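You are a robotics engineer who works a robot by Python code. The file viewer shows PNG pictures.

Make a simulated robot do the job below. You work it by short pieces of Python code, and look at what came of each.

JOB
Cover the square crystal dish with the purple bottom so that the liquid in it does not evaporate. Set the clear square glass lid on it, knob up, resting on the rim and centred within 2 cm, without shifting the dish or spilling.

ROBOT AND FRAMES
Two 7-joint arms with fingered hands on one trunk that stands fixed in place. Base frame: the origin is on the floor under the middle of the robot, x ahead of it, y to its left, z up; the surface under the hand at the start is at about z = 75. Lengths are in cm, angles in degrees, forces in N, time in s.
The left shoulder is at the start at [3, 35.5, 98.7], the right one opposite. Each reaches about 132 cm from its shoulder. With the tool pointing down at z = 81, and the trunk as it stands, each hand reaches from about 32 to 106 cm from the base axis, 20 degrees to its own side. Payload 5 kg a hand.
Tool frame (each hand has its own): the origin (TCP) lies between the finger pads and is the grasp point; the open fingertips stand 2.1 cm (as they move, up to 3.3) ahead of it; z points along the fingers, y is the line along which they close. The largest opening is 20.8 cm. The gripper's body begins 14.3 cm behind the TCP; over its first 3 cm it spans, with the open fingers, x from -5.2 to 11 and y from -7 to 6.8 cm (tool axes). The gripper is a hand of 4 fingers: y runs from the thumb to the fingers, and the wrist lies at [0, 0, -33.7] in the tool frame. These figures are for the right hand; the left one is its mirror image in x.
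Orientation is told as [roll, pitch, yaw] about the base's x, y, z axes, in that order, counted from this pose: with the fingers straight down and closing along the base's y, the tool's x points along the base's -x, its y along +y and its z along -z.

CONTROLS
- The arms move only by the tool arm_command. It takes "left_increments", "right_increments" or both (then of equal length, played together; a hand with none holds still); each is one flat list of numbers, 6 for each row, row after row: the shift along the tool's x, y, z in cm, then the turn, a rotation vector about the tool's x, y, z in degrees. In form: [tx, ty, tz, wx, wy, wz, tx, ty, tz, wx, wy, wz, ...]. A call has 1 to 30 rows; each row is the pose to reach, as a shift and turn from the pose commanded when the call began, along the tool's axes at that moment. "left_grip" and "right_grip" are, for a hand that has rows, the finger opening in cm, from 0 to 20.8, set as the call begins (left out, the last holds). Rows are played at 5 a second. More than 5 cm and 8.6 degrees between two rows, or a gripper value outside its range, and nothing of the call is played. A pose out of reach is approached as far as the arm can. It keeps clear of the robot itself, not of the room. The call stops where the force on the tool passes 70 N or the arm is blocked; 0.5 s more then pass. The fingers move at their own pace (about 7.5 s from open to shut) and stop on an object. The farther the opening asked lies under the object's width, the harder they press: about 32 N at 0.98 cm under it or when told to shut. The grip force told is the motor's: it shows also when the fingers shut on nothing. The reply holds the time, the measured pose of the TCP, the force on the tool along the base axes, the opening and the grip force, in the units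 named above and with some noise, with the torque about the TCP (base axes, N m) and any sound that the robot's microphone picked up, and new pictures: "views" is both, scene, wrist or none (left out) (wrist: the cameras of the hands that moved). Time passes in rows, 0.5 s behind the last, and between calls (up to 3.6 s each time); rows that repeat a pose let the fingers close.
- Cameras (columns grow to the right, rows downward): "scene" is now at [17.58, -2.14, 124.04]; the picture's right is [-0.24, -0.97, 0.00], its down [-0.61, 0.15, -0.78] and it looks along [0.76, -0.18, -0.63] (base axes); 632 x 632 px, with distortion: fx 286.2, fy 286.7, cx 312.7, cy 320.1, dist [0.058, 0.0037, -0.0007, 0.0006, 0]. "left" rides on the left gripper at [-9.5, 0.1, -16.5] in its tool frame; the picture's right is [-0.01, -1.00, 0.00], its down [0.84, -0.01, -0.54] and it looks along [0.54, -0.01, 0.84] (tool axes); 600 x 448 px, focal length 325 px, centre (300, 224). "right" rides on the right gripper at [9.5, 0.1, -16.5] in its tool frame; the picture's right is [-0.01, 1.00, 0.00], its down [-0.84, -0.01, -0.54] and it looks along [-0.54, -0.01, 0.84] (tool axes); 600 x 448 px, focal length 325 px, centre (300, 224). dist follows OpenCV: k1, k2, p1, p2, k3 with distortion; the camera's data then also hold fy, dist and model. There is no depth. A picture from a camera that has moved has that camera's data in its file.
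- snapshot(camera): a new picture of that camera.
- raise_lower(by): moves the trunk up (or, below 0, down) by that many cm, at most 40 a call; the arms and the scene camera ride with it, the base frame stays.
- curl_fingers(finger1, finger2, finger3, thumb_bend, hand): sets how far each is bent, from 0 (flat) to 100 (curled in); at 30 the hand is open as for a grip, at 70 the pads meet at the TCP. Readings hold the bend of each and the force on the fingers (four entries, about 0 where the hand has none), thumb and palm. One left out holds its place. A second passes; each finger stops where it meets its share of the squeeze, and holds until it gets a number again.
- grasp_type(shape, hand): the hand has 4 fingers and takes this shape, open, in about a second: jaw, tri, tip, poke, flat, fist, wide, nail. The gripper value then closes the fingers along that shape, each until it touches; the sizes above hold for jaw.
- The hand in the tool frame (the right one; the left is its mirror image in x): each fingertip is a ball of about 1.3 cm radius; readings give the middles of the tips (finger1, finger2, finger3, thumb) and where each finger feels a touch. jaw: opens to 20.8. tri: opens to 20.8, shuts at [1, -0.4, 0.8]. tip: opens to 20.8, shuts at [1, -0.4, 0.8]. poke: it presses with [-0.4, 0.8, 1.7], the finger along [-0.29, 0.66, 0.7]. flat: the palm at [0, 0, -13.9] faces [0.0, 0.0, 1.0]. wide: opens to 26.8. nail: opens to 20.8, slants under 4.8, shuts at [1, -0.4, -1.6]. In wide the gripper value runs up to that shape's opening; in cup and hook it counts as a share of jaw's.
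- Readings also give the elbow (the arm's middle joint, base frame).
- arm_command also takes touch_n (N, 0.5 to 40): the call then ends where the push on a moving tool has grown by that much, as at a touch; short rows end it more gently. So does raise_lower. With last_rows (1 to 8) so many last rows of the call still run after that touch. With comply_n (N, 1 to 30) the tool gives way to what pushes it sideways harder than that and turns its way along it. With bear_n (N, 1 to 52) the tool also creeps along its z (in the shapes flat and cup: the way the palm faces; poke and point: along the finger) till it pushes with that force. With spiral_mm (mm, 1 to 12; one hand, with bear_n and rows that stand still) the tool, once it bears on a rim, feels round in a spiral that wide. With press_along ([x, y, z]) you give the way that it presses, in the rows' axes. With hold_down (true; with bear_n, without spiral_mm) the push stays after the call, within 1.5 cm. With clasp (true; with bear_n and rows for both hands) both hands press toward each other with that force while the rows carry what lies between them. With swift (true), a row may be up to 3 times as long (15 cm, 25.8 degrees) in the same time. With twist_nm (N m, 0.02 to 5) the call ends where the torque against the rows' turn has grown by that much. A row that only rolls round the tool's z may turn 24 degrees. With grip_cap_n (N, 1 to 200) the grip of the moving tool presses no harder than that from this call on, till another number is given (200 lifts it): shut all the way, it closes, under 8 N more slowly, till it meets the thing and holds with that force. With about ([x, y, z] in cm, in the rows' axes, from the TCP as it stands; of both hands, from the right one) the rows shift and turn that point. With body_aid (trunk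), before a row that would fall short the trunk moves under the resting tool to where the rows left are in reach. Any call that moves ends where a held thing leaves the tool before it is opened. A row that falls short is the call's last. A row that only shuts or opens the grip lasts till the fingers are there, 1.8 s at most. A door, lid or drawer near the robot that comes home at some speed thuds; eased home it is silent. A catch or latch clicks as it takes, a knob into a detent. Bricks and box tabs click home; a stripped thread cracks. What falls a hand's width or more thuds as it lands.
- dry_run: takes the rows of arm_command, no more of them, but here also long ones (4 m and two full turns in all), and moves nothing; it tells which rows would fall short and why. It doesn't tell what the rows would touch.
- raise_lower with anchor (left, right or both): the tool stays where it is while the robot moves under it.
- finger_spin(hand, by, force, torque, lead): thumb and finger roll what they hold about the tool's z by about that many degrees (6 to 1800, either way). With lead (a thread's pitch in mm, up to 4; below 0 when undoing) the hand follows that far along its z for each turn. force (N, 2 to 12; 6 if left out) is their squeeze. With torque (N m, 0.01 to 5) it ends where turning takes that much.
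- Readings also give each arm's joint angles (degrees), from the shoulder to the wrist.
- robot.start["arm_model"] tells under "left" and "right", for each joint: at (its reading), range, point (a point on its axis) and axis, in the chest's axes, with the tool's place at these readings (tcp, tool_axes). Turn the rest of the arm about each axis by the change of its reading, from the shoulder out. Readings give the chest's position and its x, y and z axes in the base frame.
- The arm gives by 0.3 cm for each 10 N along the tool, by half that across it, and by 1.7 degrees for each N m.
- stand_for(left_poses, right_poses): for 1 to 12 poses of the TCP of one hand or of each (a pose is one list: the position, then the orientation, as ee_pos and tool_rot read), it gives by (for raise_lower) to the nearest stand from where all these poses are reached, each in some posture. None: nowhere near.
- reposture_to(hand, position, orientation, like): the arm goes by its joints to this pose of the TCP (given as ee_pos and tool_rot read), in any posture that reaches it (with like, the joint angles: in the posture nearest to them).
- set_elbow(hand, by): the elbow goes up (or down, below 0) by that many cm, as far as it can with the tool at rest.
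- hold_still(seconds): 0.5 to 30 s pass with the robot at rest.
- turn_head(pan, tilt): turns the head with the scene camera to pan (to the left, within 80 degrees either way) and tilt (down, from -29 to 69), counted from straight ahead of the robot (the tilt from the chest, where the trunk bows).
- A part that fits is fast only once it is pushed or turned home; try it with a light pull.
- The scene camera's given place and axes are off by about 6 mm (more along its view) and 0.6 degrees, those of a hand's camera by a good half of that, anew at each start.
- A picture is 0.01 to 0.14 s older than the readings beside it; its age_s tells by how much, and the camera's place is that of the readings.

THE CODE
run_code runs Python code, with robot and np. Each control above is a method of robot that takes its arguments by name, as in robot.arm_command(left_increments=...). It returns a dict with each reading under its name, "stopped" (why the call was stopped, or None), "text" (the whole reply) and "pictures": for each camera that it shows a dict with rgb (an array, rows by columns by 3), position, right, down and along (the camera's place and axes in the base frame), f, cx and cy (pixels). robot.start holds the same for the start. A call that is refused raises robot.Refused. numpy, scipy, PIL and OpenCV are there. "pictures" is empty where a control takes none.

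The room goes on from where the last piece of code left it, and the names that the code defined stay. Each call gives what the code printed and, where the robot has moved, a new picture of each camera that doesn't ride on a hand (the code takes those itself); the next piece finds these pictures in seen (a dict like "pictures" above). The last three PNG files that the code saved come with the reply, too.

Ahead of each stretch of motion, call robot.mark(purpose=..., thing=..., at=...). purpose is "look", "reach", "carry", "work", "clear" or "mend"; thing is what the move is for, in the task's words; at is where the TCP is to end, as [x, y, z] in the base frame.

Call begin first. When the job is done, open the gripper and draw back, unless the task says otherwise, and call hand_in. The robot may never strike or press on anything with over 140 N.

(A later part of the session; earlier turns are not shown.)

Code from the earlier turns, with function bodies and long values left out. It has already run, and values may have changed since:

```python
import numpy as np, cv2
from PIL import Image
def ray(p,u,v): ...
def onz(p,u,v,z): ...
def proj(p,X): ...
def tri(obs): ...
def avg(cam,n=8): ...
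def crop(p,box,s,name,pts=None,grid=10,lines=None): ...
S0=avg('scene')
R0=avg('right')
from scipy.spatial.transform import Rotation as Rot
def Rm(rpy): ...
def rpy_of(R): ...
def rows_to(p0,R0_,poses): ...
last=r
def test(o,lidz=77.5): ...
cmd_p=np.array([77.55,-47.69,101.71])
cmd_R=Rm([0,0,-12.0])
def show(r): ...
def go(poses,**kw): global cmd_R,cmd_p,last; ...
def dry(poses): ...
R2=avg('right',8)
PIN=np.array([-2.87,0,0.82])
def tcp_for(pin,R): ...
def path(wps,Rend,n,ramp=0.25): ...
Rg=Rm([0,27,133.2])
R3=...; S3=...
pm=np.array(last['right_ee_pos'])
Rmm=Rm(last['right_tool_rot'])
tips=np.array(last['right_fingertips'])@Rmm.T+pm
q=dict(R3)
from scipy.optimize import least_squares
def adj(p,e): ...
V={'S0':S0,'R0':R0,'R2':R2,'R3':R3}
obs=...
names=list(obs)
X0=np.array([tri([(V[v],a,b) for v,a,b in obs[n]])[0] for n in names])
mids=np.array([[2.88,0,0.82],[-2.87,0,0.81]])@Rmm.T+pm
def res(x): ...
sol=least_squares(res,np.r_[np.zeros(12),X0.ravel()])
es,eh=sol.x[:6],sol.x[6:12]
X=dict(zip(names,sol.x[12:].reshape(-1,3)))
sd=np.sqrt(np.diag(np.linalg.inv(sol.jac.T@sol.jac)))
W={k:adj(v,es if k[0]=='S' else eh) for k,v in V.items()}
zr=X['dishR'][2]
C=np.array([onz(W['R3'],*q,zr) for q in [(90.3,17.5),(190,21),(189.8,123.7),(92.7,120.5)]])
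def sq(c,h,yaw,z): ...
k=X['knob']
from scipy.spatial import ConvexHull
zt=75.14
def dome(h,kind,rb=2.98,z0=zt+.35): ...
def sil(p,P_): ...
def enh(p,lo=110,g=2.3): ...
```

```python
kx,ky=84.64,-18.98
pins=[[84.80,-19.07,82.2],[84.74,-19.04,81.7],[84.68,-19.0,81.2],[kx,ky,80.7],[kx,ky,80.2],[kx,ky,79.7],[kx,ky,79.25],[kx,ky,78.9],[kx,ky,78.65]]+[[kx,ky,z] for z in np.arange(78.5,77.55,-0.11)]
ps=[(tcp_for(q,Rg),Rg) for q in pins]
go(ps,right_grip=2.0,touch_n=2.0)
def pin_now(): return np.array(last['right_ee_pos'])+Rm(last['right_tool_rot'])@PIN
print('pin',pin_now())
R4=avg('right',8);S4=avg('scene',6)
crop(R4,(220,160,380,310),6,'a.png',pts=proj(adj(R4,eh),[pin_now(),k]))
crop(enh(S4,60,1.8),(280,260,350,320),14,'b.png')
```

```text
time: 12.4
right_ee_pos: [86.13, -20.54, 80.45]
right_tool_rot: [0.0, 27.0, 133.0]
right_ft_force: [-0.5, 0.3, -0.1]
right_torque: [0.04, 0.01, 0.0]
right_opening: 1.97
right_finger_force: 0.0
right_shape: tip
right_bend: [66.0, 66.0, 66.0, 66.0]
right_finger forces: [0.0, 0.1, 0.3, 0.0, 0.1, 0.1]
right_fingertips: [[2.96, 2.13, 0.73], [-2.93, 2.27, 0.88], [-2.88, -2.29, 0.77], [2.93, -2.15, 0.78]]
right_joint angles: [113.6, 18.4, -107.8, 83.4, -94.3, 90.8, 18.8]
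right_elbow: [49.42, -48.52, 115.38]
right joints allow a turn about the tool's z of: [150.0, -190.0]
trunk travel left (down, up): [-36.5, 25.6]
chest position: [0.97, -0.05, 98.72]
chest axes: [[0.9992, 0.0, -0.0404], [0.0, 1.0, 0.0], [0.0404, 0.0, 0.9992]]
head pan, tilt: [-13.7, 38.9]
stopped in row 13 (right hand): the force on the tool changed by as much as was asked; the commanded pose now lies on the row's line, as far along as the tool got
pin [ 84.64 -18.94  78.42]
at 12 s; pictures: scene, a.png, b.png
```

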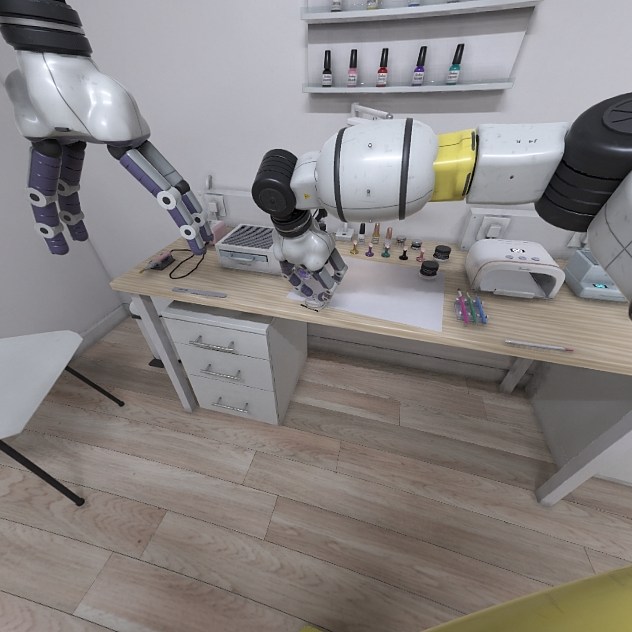

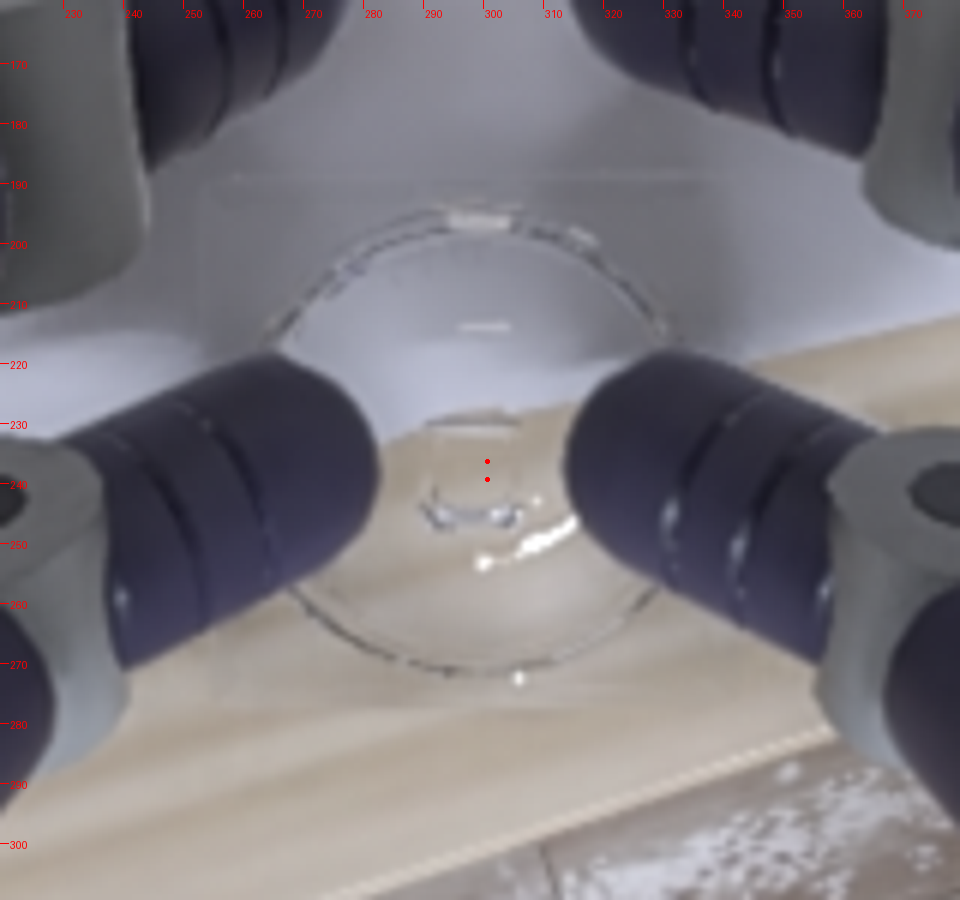

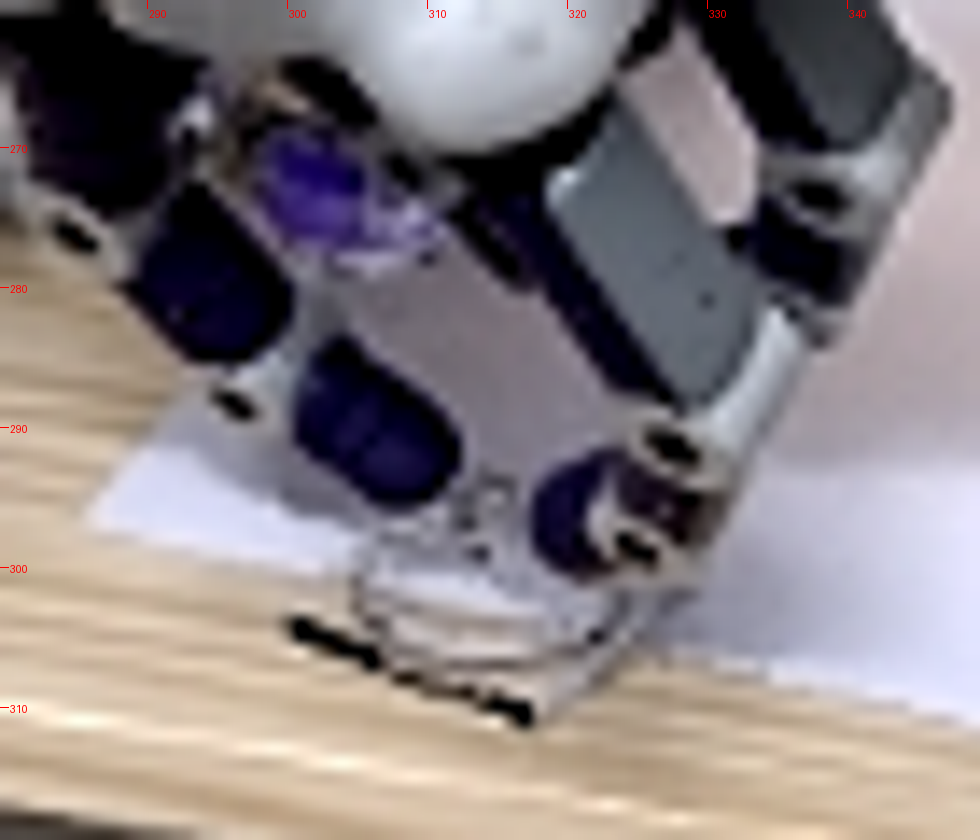

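```python
dn=[float(x) for x in cmd_R.T@np.array([0,0,-1.])]
go([(cmd_p,cmd_R)]*6,right_grip=0.0,grip_cap_n=8,bear_n=2,press_along=dn)
print('pin',pin_now())
R5=avg('right',8);S5=avg('scene',6)
crop(R5,(220,130,380,290),6,'a.png')
crop(enh(S5,60,1.8),(280,260,350,320),14,'b.png')
```

```text
time: 14.5
right_ee_pos: [86.15, -20.53, 80.82]
right_tool_rot: [0.0, 27.0, 133.0]
right_ft_force: [-0.2, 1.2, 2.0]
right_mean force: [-0.32, 0.81, 2.62]
right_torque: [0.05, 0.03, 0.01]
right_opening: 0.27
right_finger_force: 3.0
right_shape: tip
right_bend: [71.0, 69.0, 68.0, 70.0]
right_finger forces: [0.0, 5.0, 5.4, 0.0, 0.0, 0.0]
right_fingertips: [[2.92, 1.07, 0.76], [-2.94, 1.62, 0.87], [-2.85, -1.74, 0.92], [2.95, -1.23, 0.82]]
right_touch: [-, [-3.15, 0.75, 1.42], [-3.19, -0.85, 1.37], -]
right_joint angles: [113.7, 18.4, -107.7, 83.3, -94.1, 90.9, 18.7]
right_elbow: [49.38, -48.38, 115.84]
right joints allow a turn about the tool's z of: [150.0, -190.0]
trunk travel left (down, up): [-36.5, 25.6]
chest position: [0.96, -0.04, 98.72]
chest axes: [[0.9992, 0.0, -0.0403], [0.0, 1.0, -0.0001], [0.0403, 0.0001, 0.9992]]
head pan, tilt: [-13.7, 38.9]
pin [ 84.66 -18.93  78.79]
at 15 s; pictures: scene, a.png, b.png
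```

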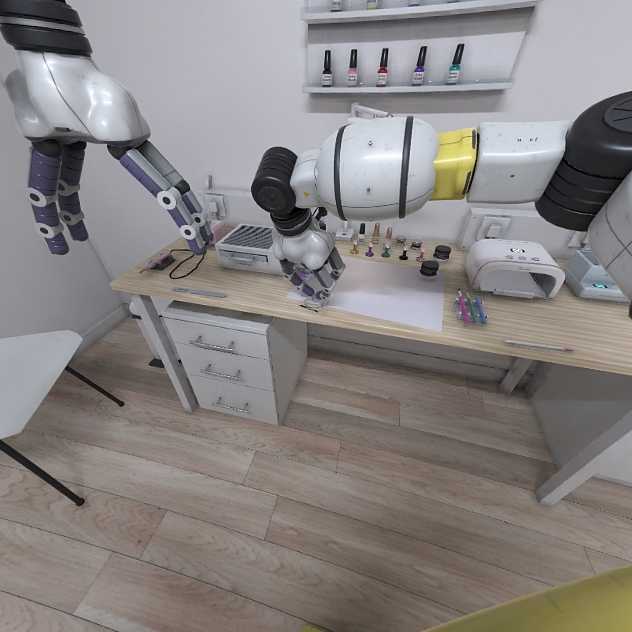

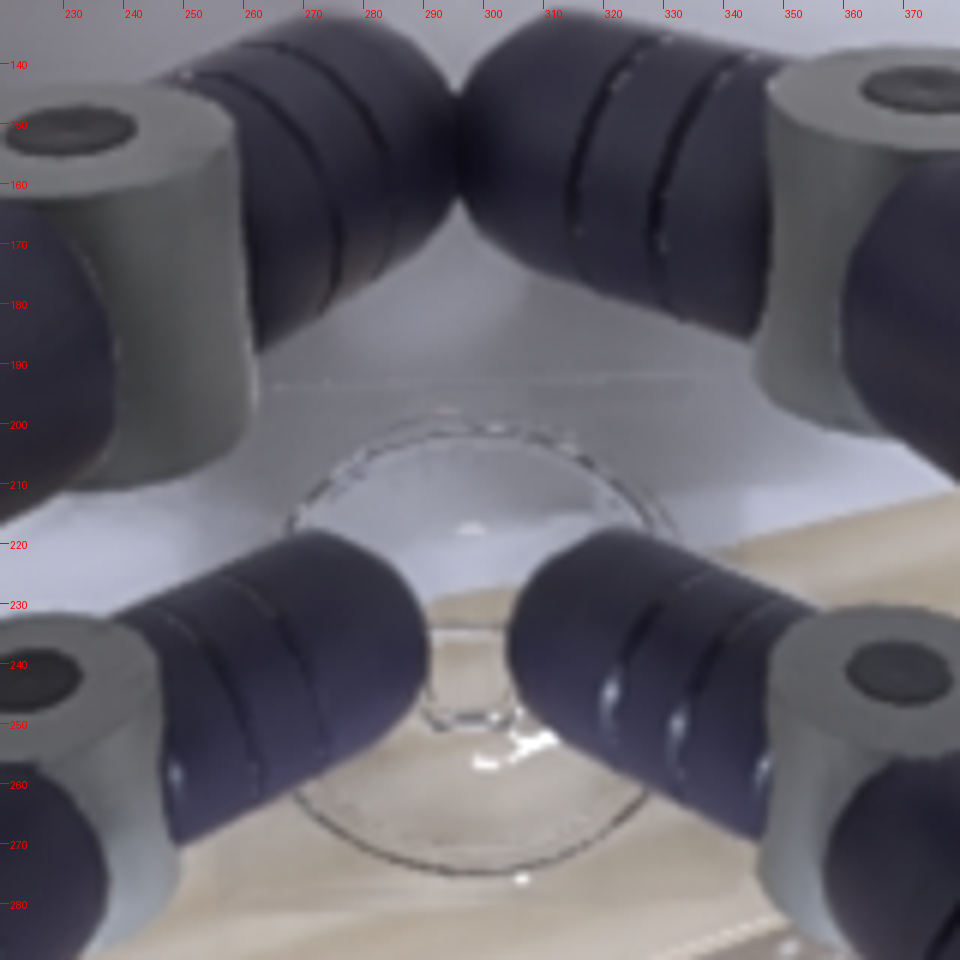

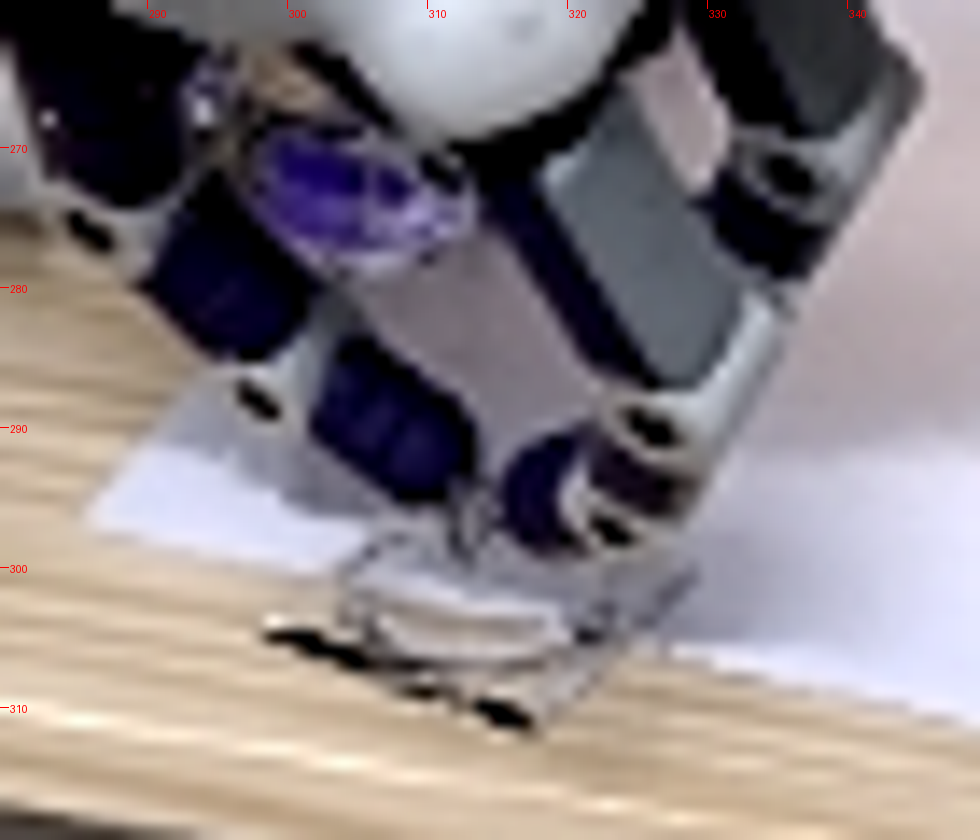

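```python
cmd_p=np.array(last['right_ee_pos']);cmd_R=Rm(last['right_tool_rot'])
Rd=Rm([0,27,130.6])
robot.mark(purpose="carry",thing="clear square glass lid",at=[float(x) for x in tcp_for([101.5,-20.2,82.8],Rd)])
go([(cmd_p+[0,0,dz],cmd_R) for dz in (0.15,0.4,0.7,1.0)])
print('pin',pin_now())
R6=avg('right',8);S6=avg('scene',6)
crop(R6,(220,130,380,290),6,'a.png')
crop(enh(S6,60,1.8),(280,260,350,320),14,'b.png')
```

```text
time: 15.7
right_ee_pos: [86.14, -20.7, 81.66]
right_tool_rot: [0.0, 27.0, 133.0]
right_ft_force: [0.2, -0.1, 0.0]
right_torque: [0.01, -0.02, 0.0]
right_opening: 0.28
right_finger_force: 3.6
right_shape: tip
right_bend: [70.0, 68.0, 68.0, 70.0]
right_finger forces: [0.0, 3.9, 4.0, 0.0, 0.1, 0.0]
right_fingertips: [[2.92, 1.07, 0.76], [-2.88, 1.72, 0.86], [-2.85, -1.74, 0.92], [2.95, -1.23, 0.82]]
right_touch: [-, [-3.05, 0.63, 1.2], [-2.95, -0.66, 1.26], -]
right_joint angles: [114.2, 18.5, -107.4, 83.1, -93.9, 91.4, 18.3]
right_elbow: [49.4, -48.25, 116.14]
right joints allow a turn about the tool's z of: [150.0, -190.0]
trunk travel left (down, up): [-36.5, 25.6]
chest position: [0.99, -0.05, 98.72]
chest axes: [[0.9992, 0.0, -0.0406], [0.0, 1.0, 0.0], [0.0406, 0.0, 0.9992]]
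head pan, tilt: [-13.7, 38.9]
pin [ 84.65 -19.1   79.63]
at 16 s; pictures: scene, a.png, b.png
```

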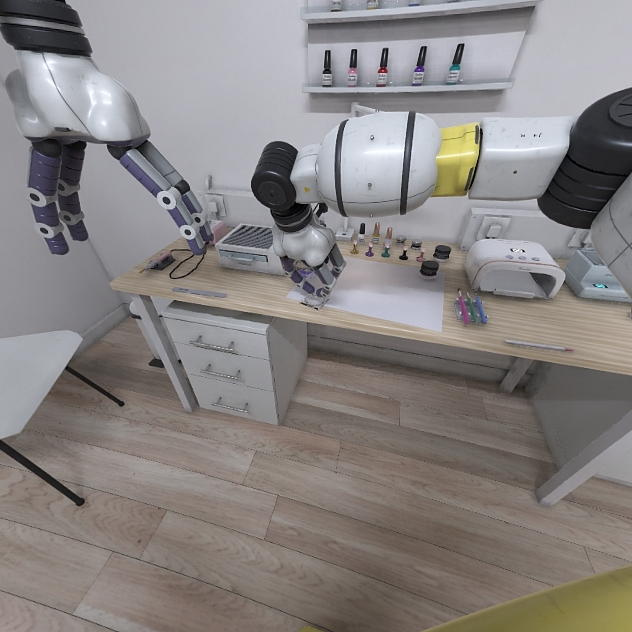

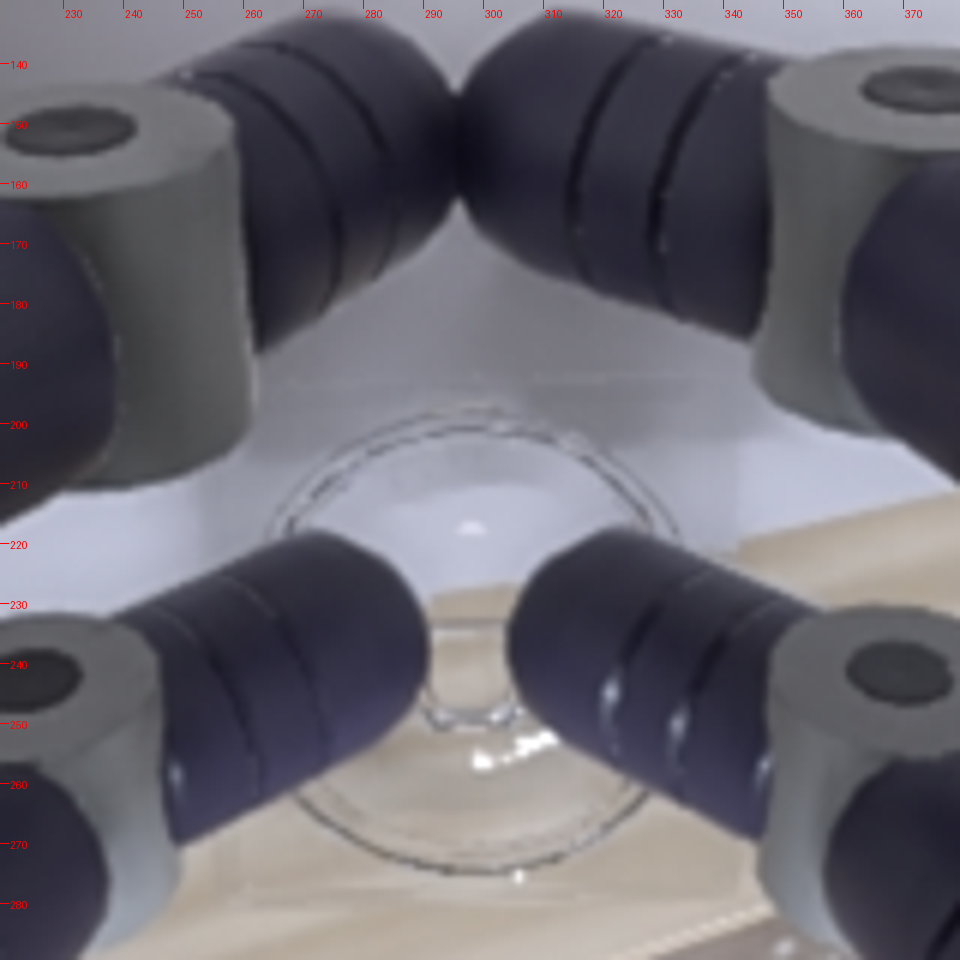

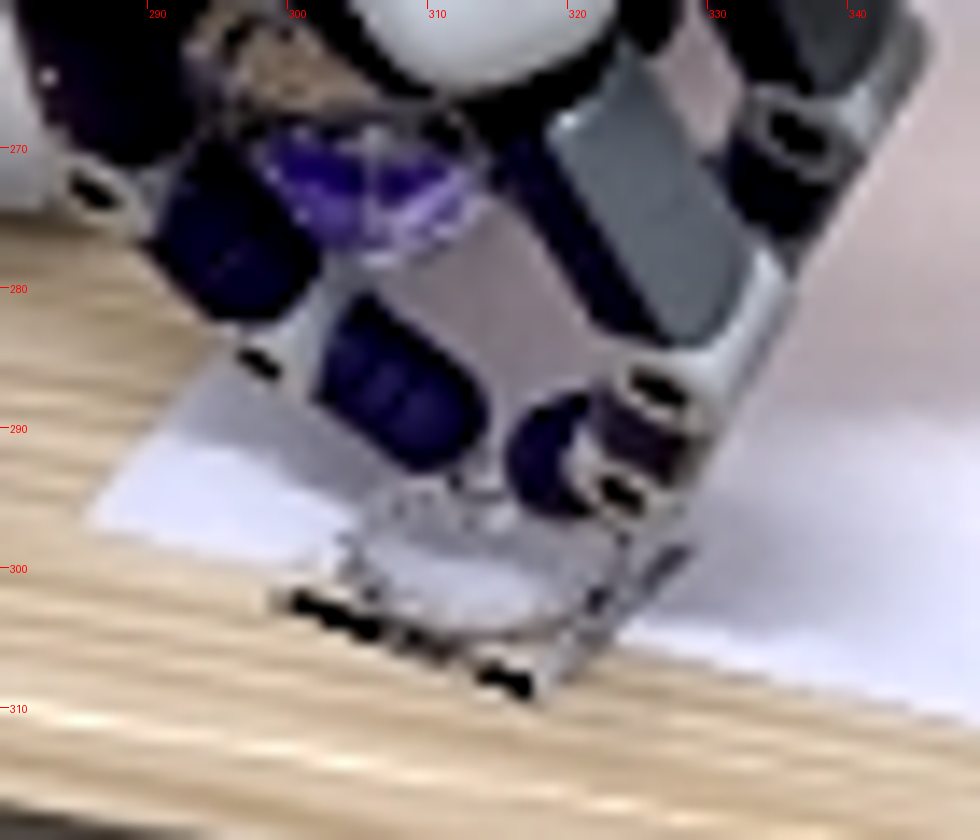

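```python
A6=adj(R6,eh);pn=pin_now();Rn=Rm(last['right_tool_rot'])
lc=onz(A6,298.5,236.8,pn[2]-3.0);kc=onz(A6,298,242.3,pn[2]-0.6)
print(lc,kc,pn)
off=(lc+kc)/2-pn;off[2]=0
offd=Rd@Rn.T@off
dish=np.array([101.25,-19.98,0])
tgt=dish-offd;print('off',off,'pin target',tgt)
pc=cmd_p+cmd_R@PIN
wp=[[pc[0]+0.9,pc[1]-0.06,82.3],[pc[0]+5,pc[1]-0.35,84.5],[96,-19.8,84.9],[tgt[0],tgt[1],84.0]]
ps=path([tcp_for(w,Rd) for w in wp],Rd,17,0.3)
for p_,R_ in ps: print(p_+R_@PIN)
if dry(ps):
    go(ps)
    print('pin',pin_now())
    R7=avg('right',8);S7=avg('scene',6)
    crop(R7,(220,155,380,315),6,'a.png')
    crop(S7,(270,225,350,295),13,'b.png')
    Image.fromarray(R7['rgb']).save('r.png')
```

```text
[ 84.37 -18.98  76.63] [ 84.35 -18.94  79.03] [ 84.65 -19.1   79.63]
off [-0.29  0.14  0.  ] pin target [101.53 -20.13   0.  ]
[ 84.69 -18.94  79.95]
[ 84.8  -18.96  80.44]
[ 85.01 -18.99  81.22]
[ 85.45 -19.04  82.21]
[ 86.39 -19.11  83.21]
[ 87.86 -19.2   83.98]
[ 89.52 -19.31  84.48]
[ 91.18 -19.44  84.79]
[ 92.8  -19.57  84.96]
[ 94.41 -19.7   84.99]
[ 96.   -19.82  84.9 ]
[ 97.6  -19.92  84.71]
[ 99.01 -20.    84.48]
[100.12 -20.06  84.28]
[100.9  -20.1   84.12]
[101.38 -20.13  84.03]
[101.53 -20.13  84.  ]
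every row is in reach
right fingertips at the last pose, as now bent (base frame): [[104.0, -24.6, 86.6], [100.3, -21.2, 83.8], [102.8, -19.0, 83.8], [105.8, -23.2, 86.5]]
time: 19.5
right_ee_pos: [102.95, -21.84, 85.98]
right_tool_rot: [-0.2, 27.1, 131.0]
right_ft_force: [0.4, 0.2, -0.5]
right_torque: [-0.09, -0.03, 0.01]
right_opening: 0.28
right_finger_force: 3.3
right_shape: tip
right_bend: [70.0, 68.0, 68.0, 70.0]
right_finger forces: [0.1, 4.0, 3.8, 0.1, 0.0, 0.0]
right_fingertips: [[2.92, 1.07, 0.76], [-2.88, 1.72, 0.86], [-2.85, -1.74, 0.92], [2.95, -1.23, 0.82]]
right_touch: [-, [-3.05, 0.63, 1.04], [-3.2, -0.68, 1.09], -]
right_joint angles: [108.7, 2.3, -106.6, 38.7, -94.4, 89.8, -7.1]
right_elbow: [52.18, -34.03, 111.79]
right joints allow a turn about the tool's z of: [180.0, -160.0]
trunk travel left (down, up): [-36.5, 25.6]
chest position: [0.98, -0.05, 98.72]
chest axes: [[0.9992, 0.0, -0.0405], [0.0, 1.0, 0.0], [0.0405, -0.0001, 0.9992]]
head pan, tilt: [-13.7, 38.9]
pin [101.52 -20.19  83.94]
at 20 s; pictures: scene, a.png, b.png, r.png
```

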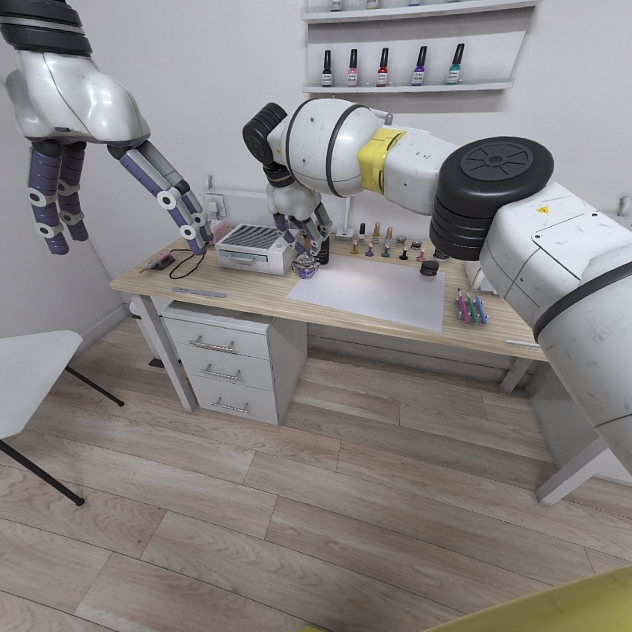

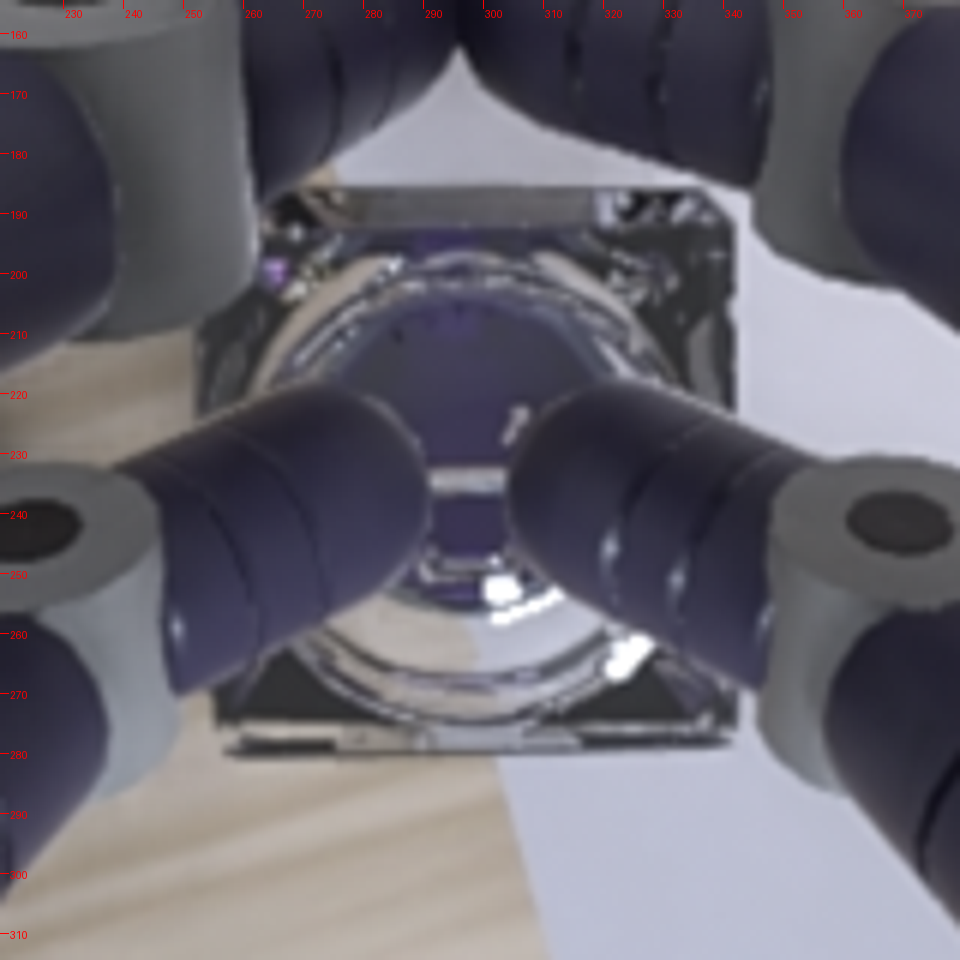

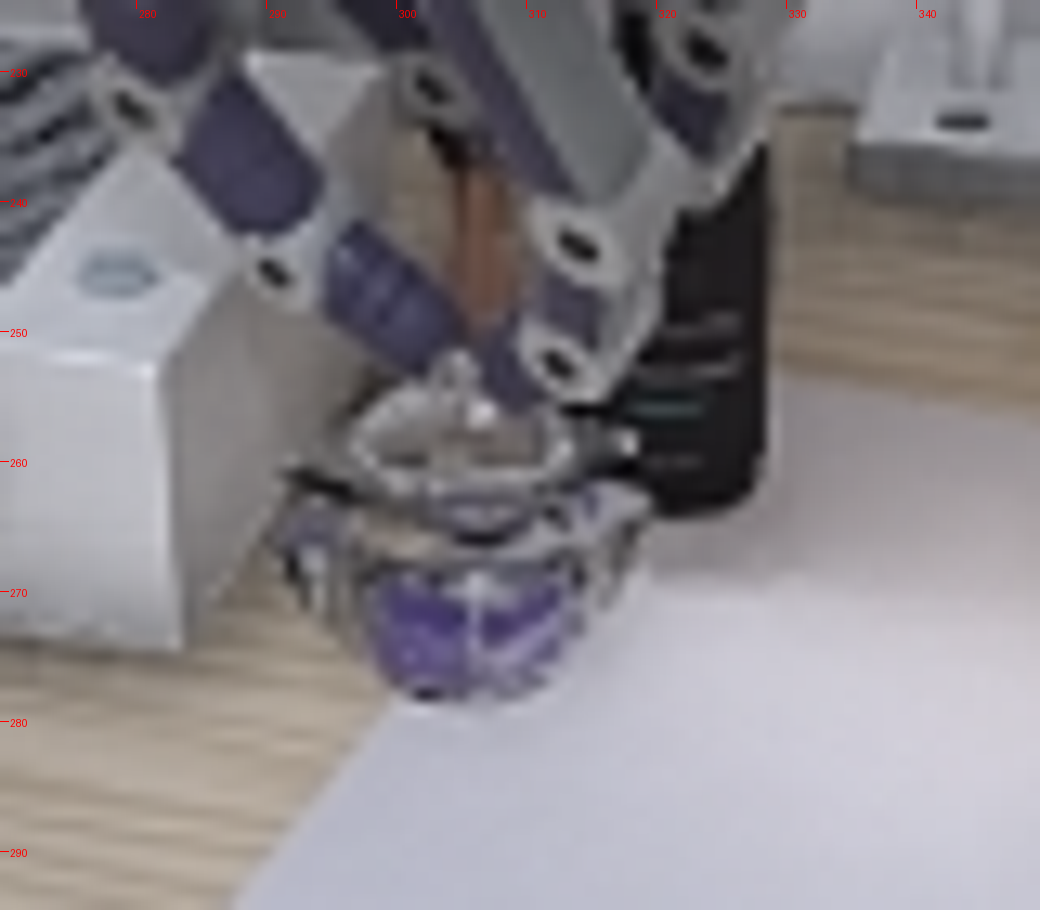

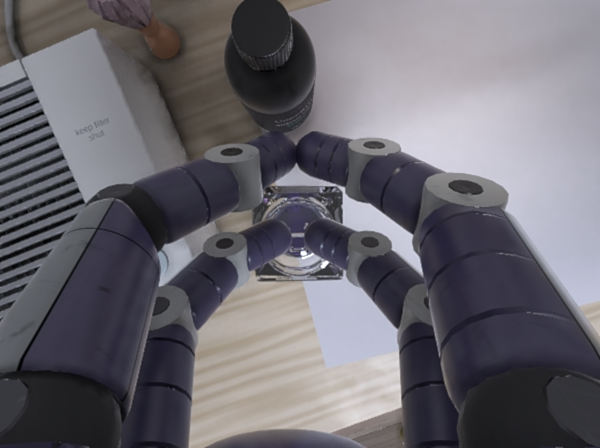

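```python
A7=adj(R7,eh);pn=pin_now()
dc=np.mean([onz(A7,297.3,185.3,79.3),onz(A7,298.5,275.5,79.3)],0)
lc=np.mean([onz(A7,298,192.3,pn[2]-3.2),onz(A7,299,280.3,pn[2]-3.2)],0)
print(dc,lc,np.linalg.norm(onz(A7,297.3,185.3,79.3)-onz(A7,298.5,275.5,79.3)))
d=(dc-lc);d[2]=0;print(d)
assert np.linalg.norm(d)<0.5
dz=[0.12,0.28,0.45,0.6,0.72]+list(np.arange(0.82,1.9,0.08))
ps=[(cmd_p+d*min(1,(i+1)/3)-[0,0,z],cmd_R) for i,z in enumerate(dz)]
go(ps,touch_n=1.5)
print('pin',pin_now())
R8=avg('right',8);S8=avg('scene',6)
crop(R8,(220,155,380,315),6,'a.png')
crop(S8,(270,225,350,295),13,'b.png')
```

```text
[101.59 -20.08  79.3 ] [101.36 -19.92  80.74] 7.256015250888727
[ 0.23 -0.16  0.  ]
time: 22.5
right_ee_pos: [103.26, -21.9, 84.71]
right_tool_rot: [-0.2, 27.1, 131.0]
right_ft_force: [-0.1, 0.1, 0.2]
right_torque: [0.01, 0.01, 0.03]
right_opening: 0.29
right_finger_force: 3.1
right_shape: tip
right_bend: [70.0, 68.0, 68.0, 70.0]
right_finger forces: [0.2, 4.3, 4.4, 0.1, 0.0, 0.1]
right_fingertips: [[2.92, 1.07, 0.76], [-2.88, 1.72, 0.86], [-2.85, -1.74, 0.92], [2.95, -1.23, 0.82]]
right_touch: [-, [-3.26, 0.64, 1.32], [-3.27, -0.84, 1.31], -]
right_joint angles: [108.0, 2.5, -106.8, 39.0, -94.7, 89.1, -6.7]
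right_elbow: [52.39, -33.92, 111.38]
right joints allow a turn about the tool's z of: [180.0, -160.0]
trunk travel left (down, up): [-36.5, 25.6]
chest position: [0.97, -0.05, 98.72]
chest axes: [[0.9992, 0.0, -0.0405], [0.0, 1.0, 0.0], [0.0405, 0.0, 0.9992]]
head pan, tilt: [-13.7, 38.9]
stopped in row 12 (right hand): the force on the tool changed by as much as was asked; the commanded pose now lies on the row's line, as far along as the tool got
pin [101.83 -20.25  82.67]
at 22 s; pictures: scene, a.png, b.png
```

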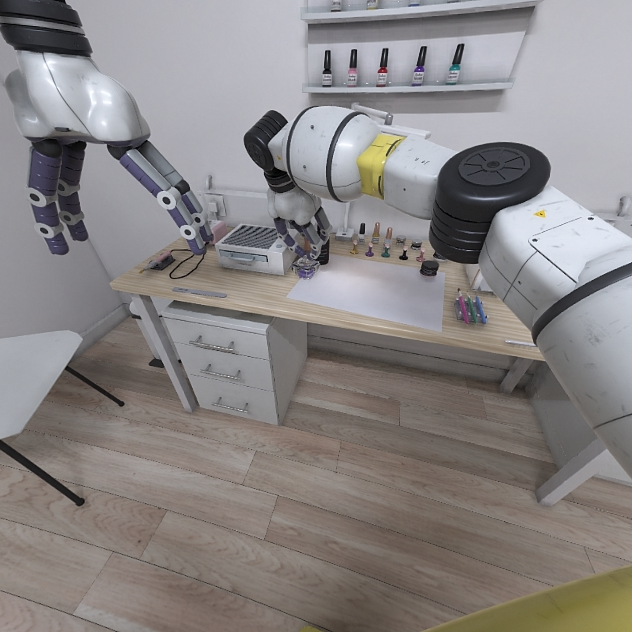

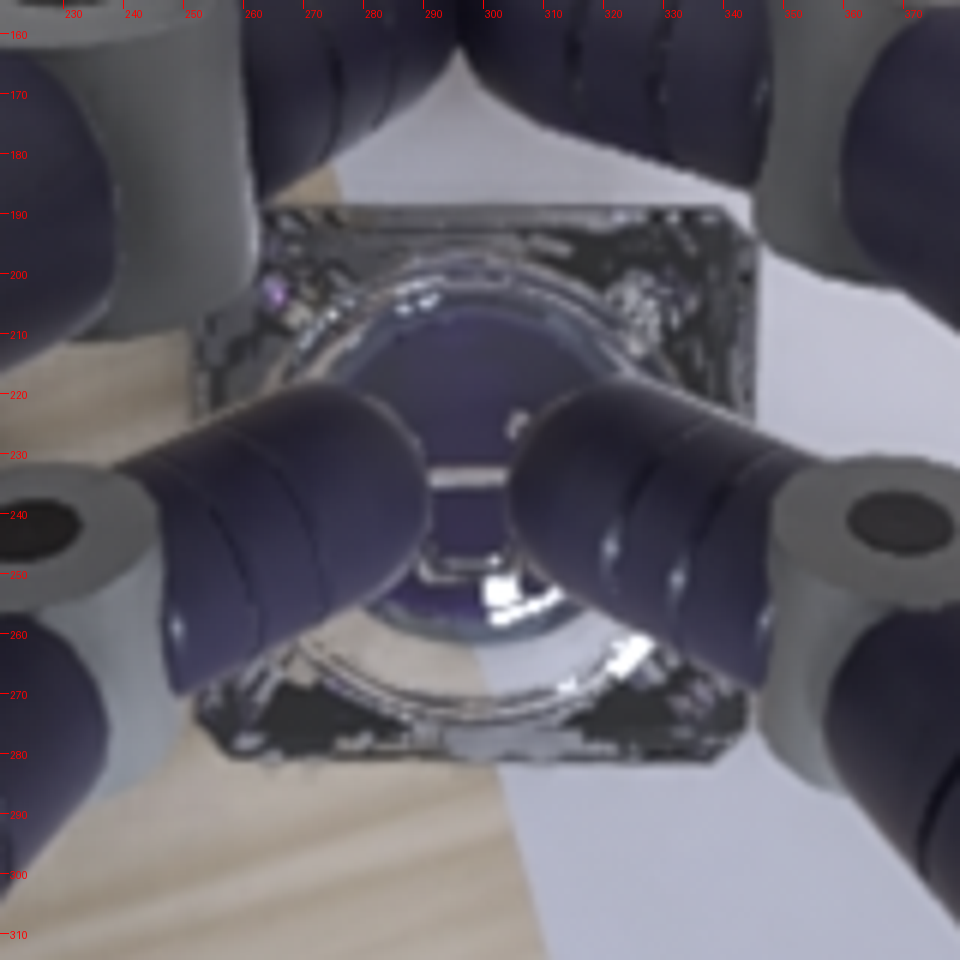

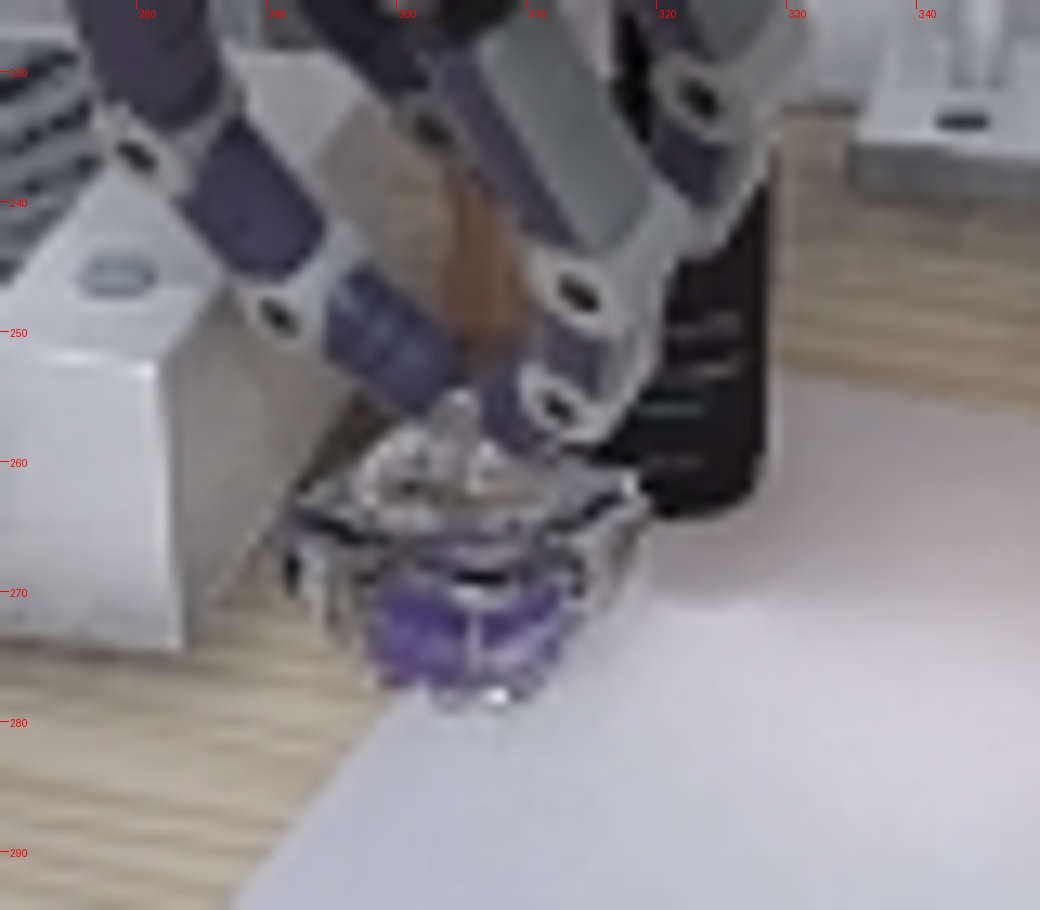

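```python
fin=tcp_for([91,-17,91],cmd_R)
robot.mark(purpose="clear",thing="clear square glass lid",at=[float(x) for x in fin])
back=np.array([-0.8,0.5,0])
ps=[(cmd_p,cmd_R)]*2+[(cmd_p+[0,0,z]+back*b,cmd_R) for z,b in [(0.3,0),(0.9,0),(1.7,0.15),(2.6,0.5),(3.4,1.0)]]
go(ps,right_grip=2.8)
print('pin',pin_now())
R9=avg('right',8);S9=avg('scene',6)
crop(R9,(220,140,380,300),6,'a.png')
crop(S9,(270,225,350,295),13,'b.png')
```

```text
time: 25.0
right_ee_pos: [102.53, -21.31, 88.23]
right_tool_rot: [-0.3, 27.2, 131.0]
right_ft_force: [-0.4, -0.1, -0.3]
right_torque: [0.01, 0.06, 0.01]
right_opening: 2.62
right_finger_force: 0.1
right_shape: tip
right_bend: [65.0, 65.0, 65.0, 65.0]
right_finger forces: [0.0, 0.0, 0.0, 0.0, 0.1, 0.0]
right_fingertips: [[2.87, 2.71, 0.81], [-2.9, 2.76, 0.88], [-2.87, -2.78, 0.86], [2.95, -2.62, 0.86]]
right_joint angles: [109.9, 2.2, -106.1, 38.9, -94.2, 91.0, -7.3]
right_elbow: [52.05, -33.78, 113.0]
right joints allow a turn about the tool's z of: [180.0, -160.0]
trunk travel left (down, up): [-36.5, 25.6]
chest position: [0.99, -0.05, 98.71]
chest axes: [[0.9992, 0.0, -0.0407], [0.0, 1.0, 0.0], [0.0407, 0.0, 0.9992]]
head pan, tilt: [-13.7, 38.9]
pin [101.1  -19.66  86.19]
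at 25 s; pictures: scene, a.png, b.png
```

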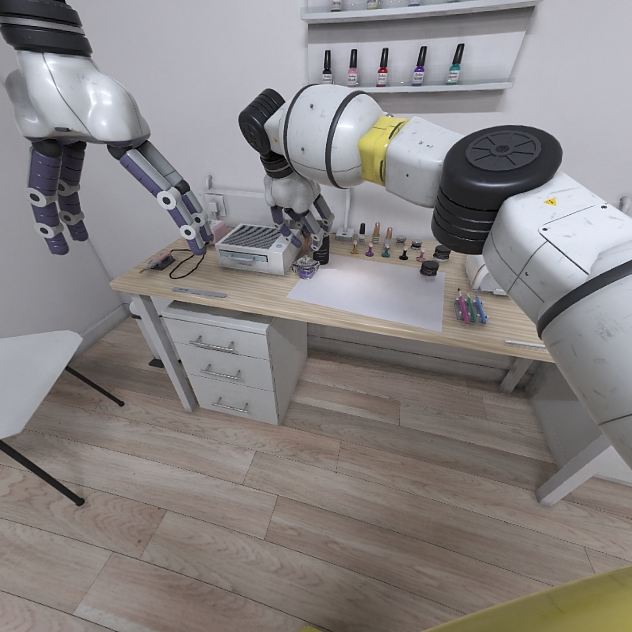

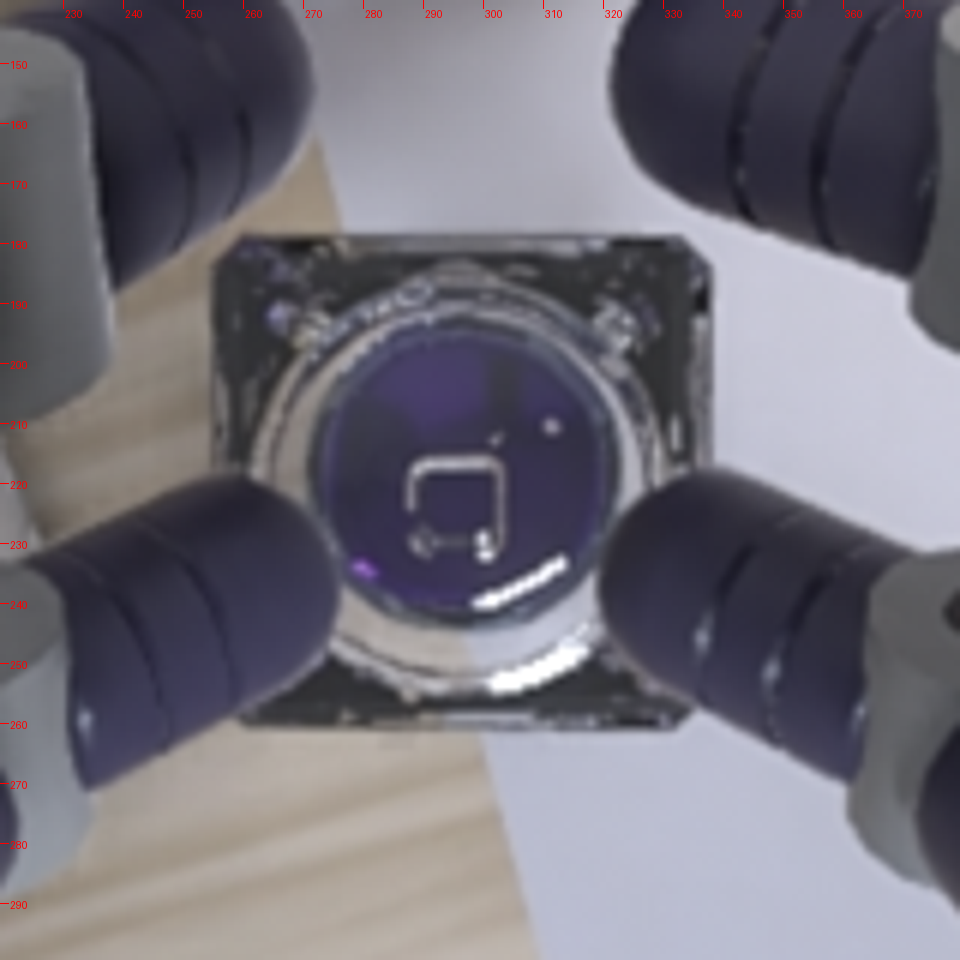

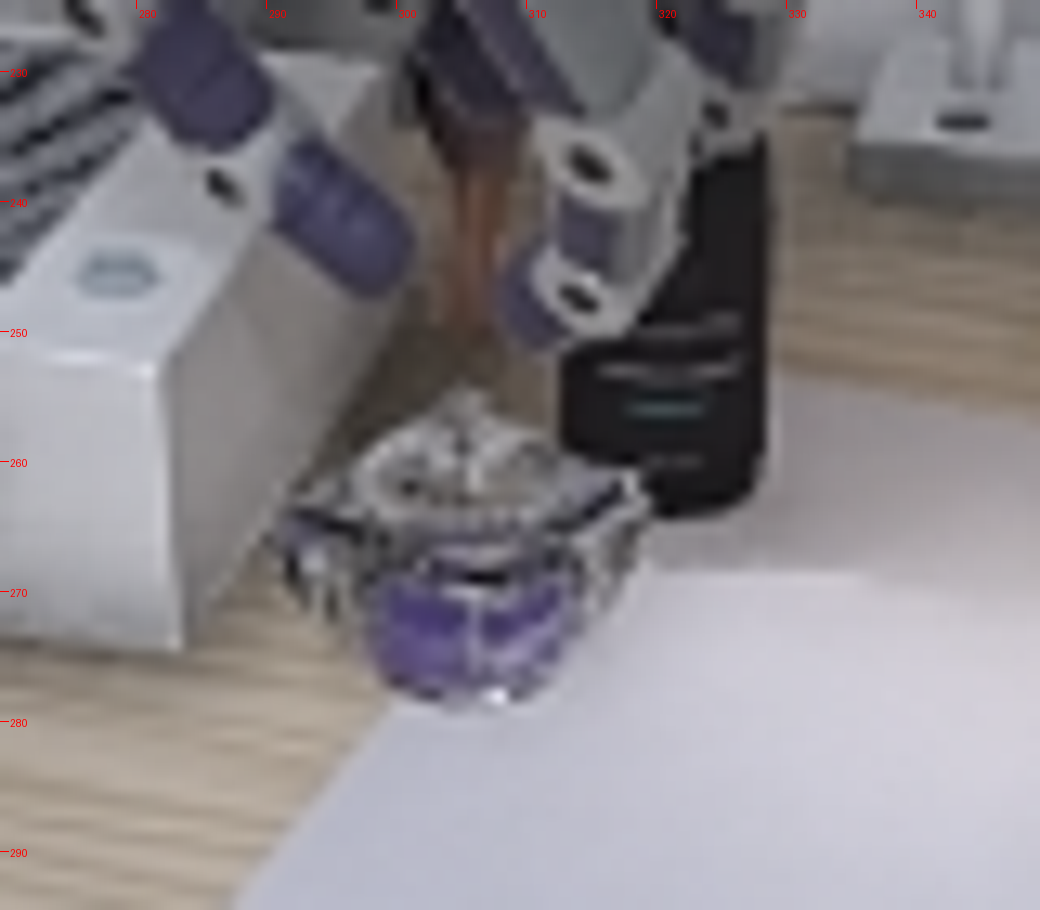

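```python
fin=tcp_for([88,-19,93],cmd_R)
robot.mark(purpose="clear",thing="clear square glass lid",at=[float(x) for x in fin])
ps=path([fin],cmd_R,10,0.25)
if dry(ps):
    go(ps,right_grip=20.8)
    RA=avg('right',8);SA=avg('scene',8)
    A9=adj(R9,eh)
    dc2=np.mean([onz(A9,296.3,178.3,79.3),onz(A9,296.3,261,79.3)],0);kc2=onz(A9,295.5,223.7,82.1)
    print('dish',dc2,'before',dc,'knob',kc2,'offset',np.linalg.norm((dc2-kc2)[:2]))
    Image.fromarray(RA['rgb']).save('r.png')
    box=(275,215,345,290)
    im=Image.new('RGB',(1120,600))
    for i,s in enumerate((S0,SA)): im.paste(Image.fromarray(s['rgb']).crop(box).resize((560,600),Image.BICUBIC),(560*i,0))
    im.save('a.png')
    u,v=proj(adj(RA,eh),dc2)[0].astype(int)
    crop(RA,(u-60,max(0,v-60),u+60,max(0,v-60)+120),7,'b.png')
```

```text
every row is in reach
right fingertips at the last pose, as now bent (base frame): [[89.3, -24.6, 95.8], [85.9, -20.7, 93.1], [90.0, -17.2, 93.1], [93.3, -21.1, 95.7]]
time: 27.5
right_ee_pos: [89.35, -20.57, 95.18]
right_tool_rot: [-0.3, 27.2, 131.0]
right_ft_force: [-0.8, -0.6, -0.9]
right_torque: [-0.02, -0.02, 0.0]
right_opening: 20.65
right_finger_force: 0.0
right_shape: tip
right_bend: [30.0, 30.0, 30.0, 29.0]
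right_finger forces: [0.0, 0.1, 0.1, 0.0, 0.0, 0.1]
right_fingertips: [[2.93, 11.68, 0.77], [-2.99, 11.63, 0.88], [-2.94, -11.68, 0.8], [2.86, -11.6, 0.81]]
right_joint angles: [119.0, 14.2, -102.9, 69.4, -90.8, 98.7, 9.1]
right_elbow: [48.29, -44.51, 120.43]
right joints allow a turn about the tool's z of: [160.0, -180.0]
trunk travel left (down, up): [-36.5, 25.6]
chest position: [0.97, -0.05, 98.72]
chest axes: [[0.9992, 0.0, -0.0405], [0.0, 1.0, 0.0], [0.0405, 0.0, 0.9992]]
head pan, tilt: [-13.7, 38.9]
dish [101.67 -20.05  79.3 ] before [101.59 -20.08  79.3 ] knob [101.65 -20.02  82.1 ] offset 0.035705556448747476
at 27 s; pictures: scene, r.png, a.png, b.png
```

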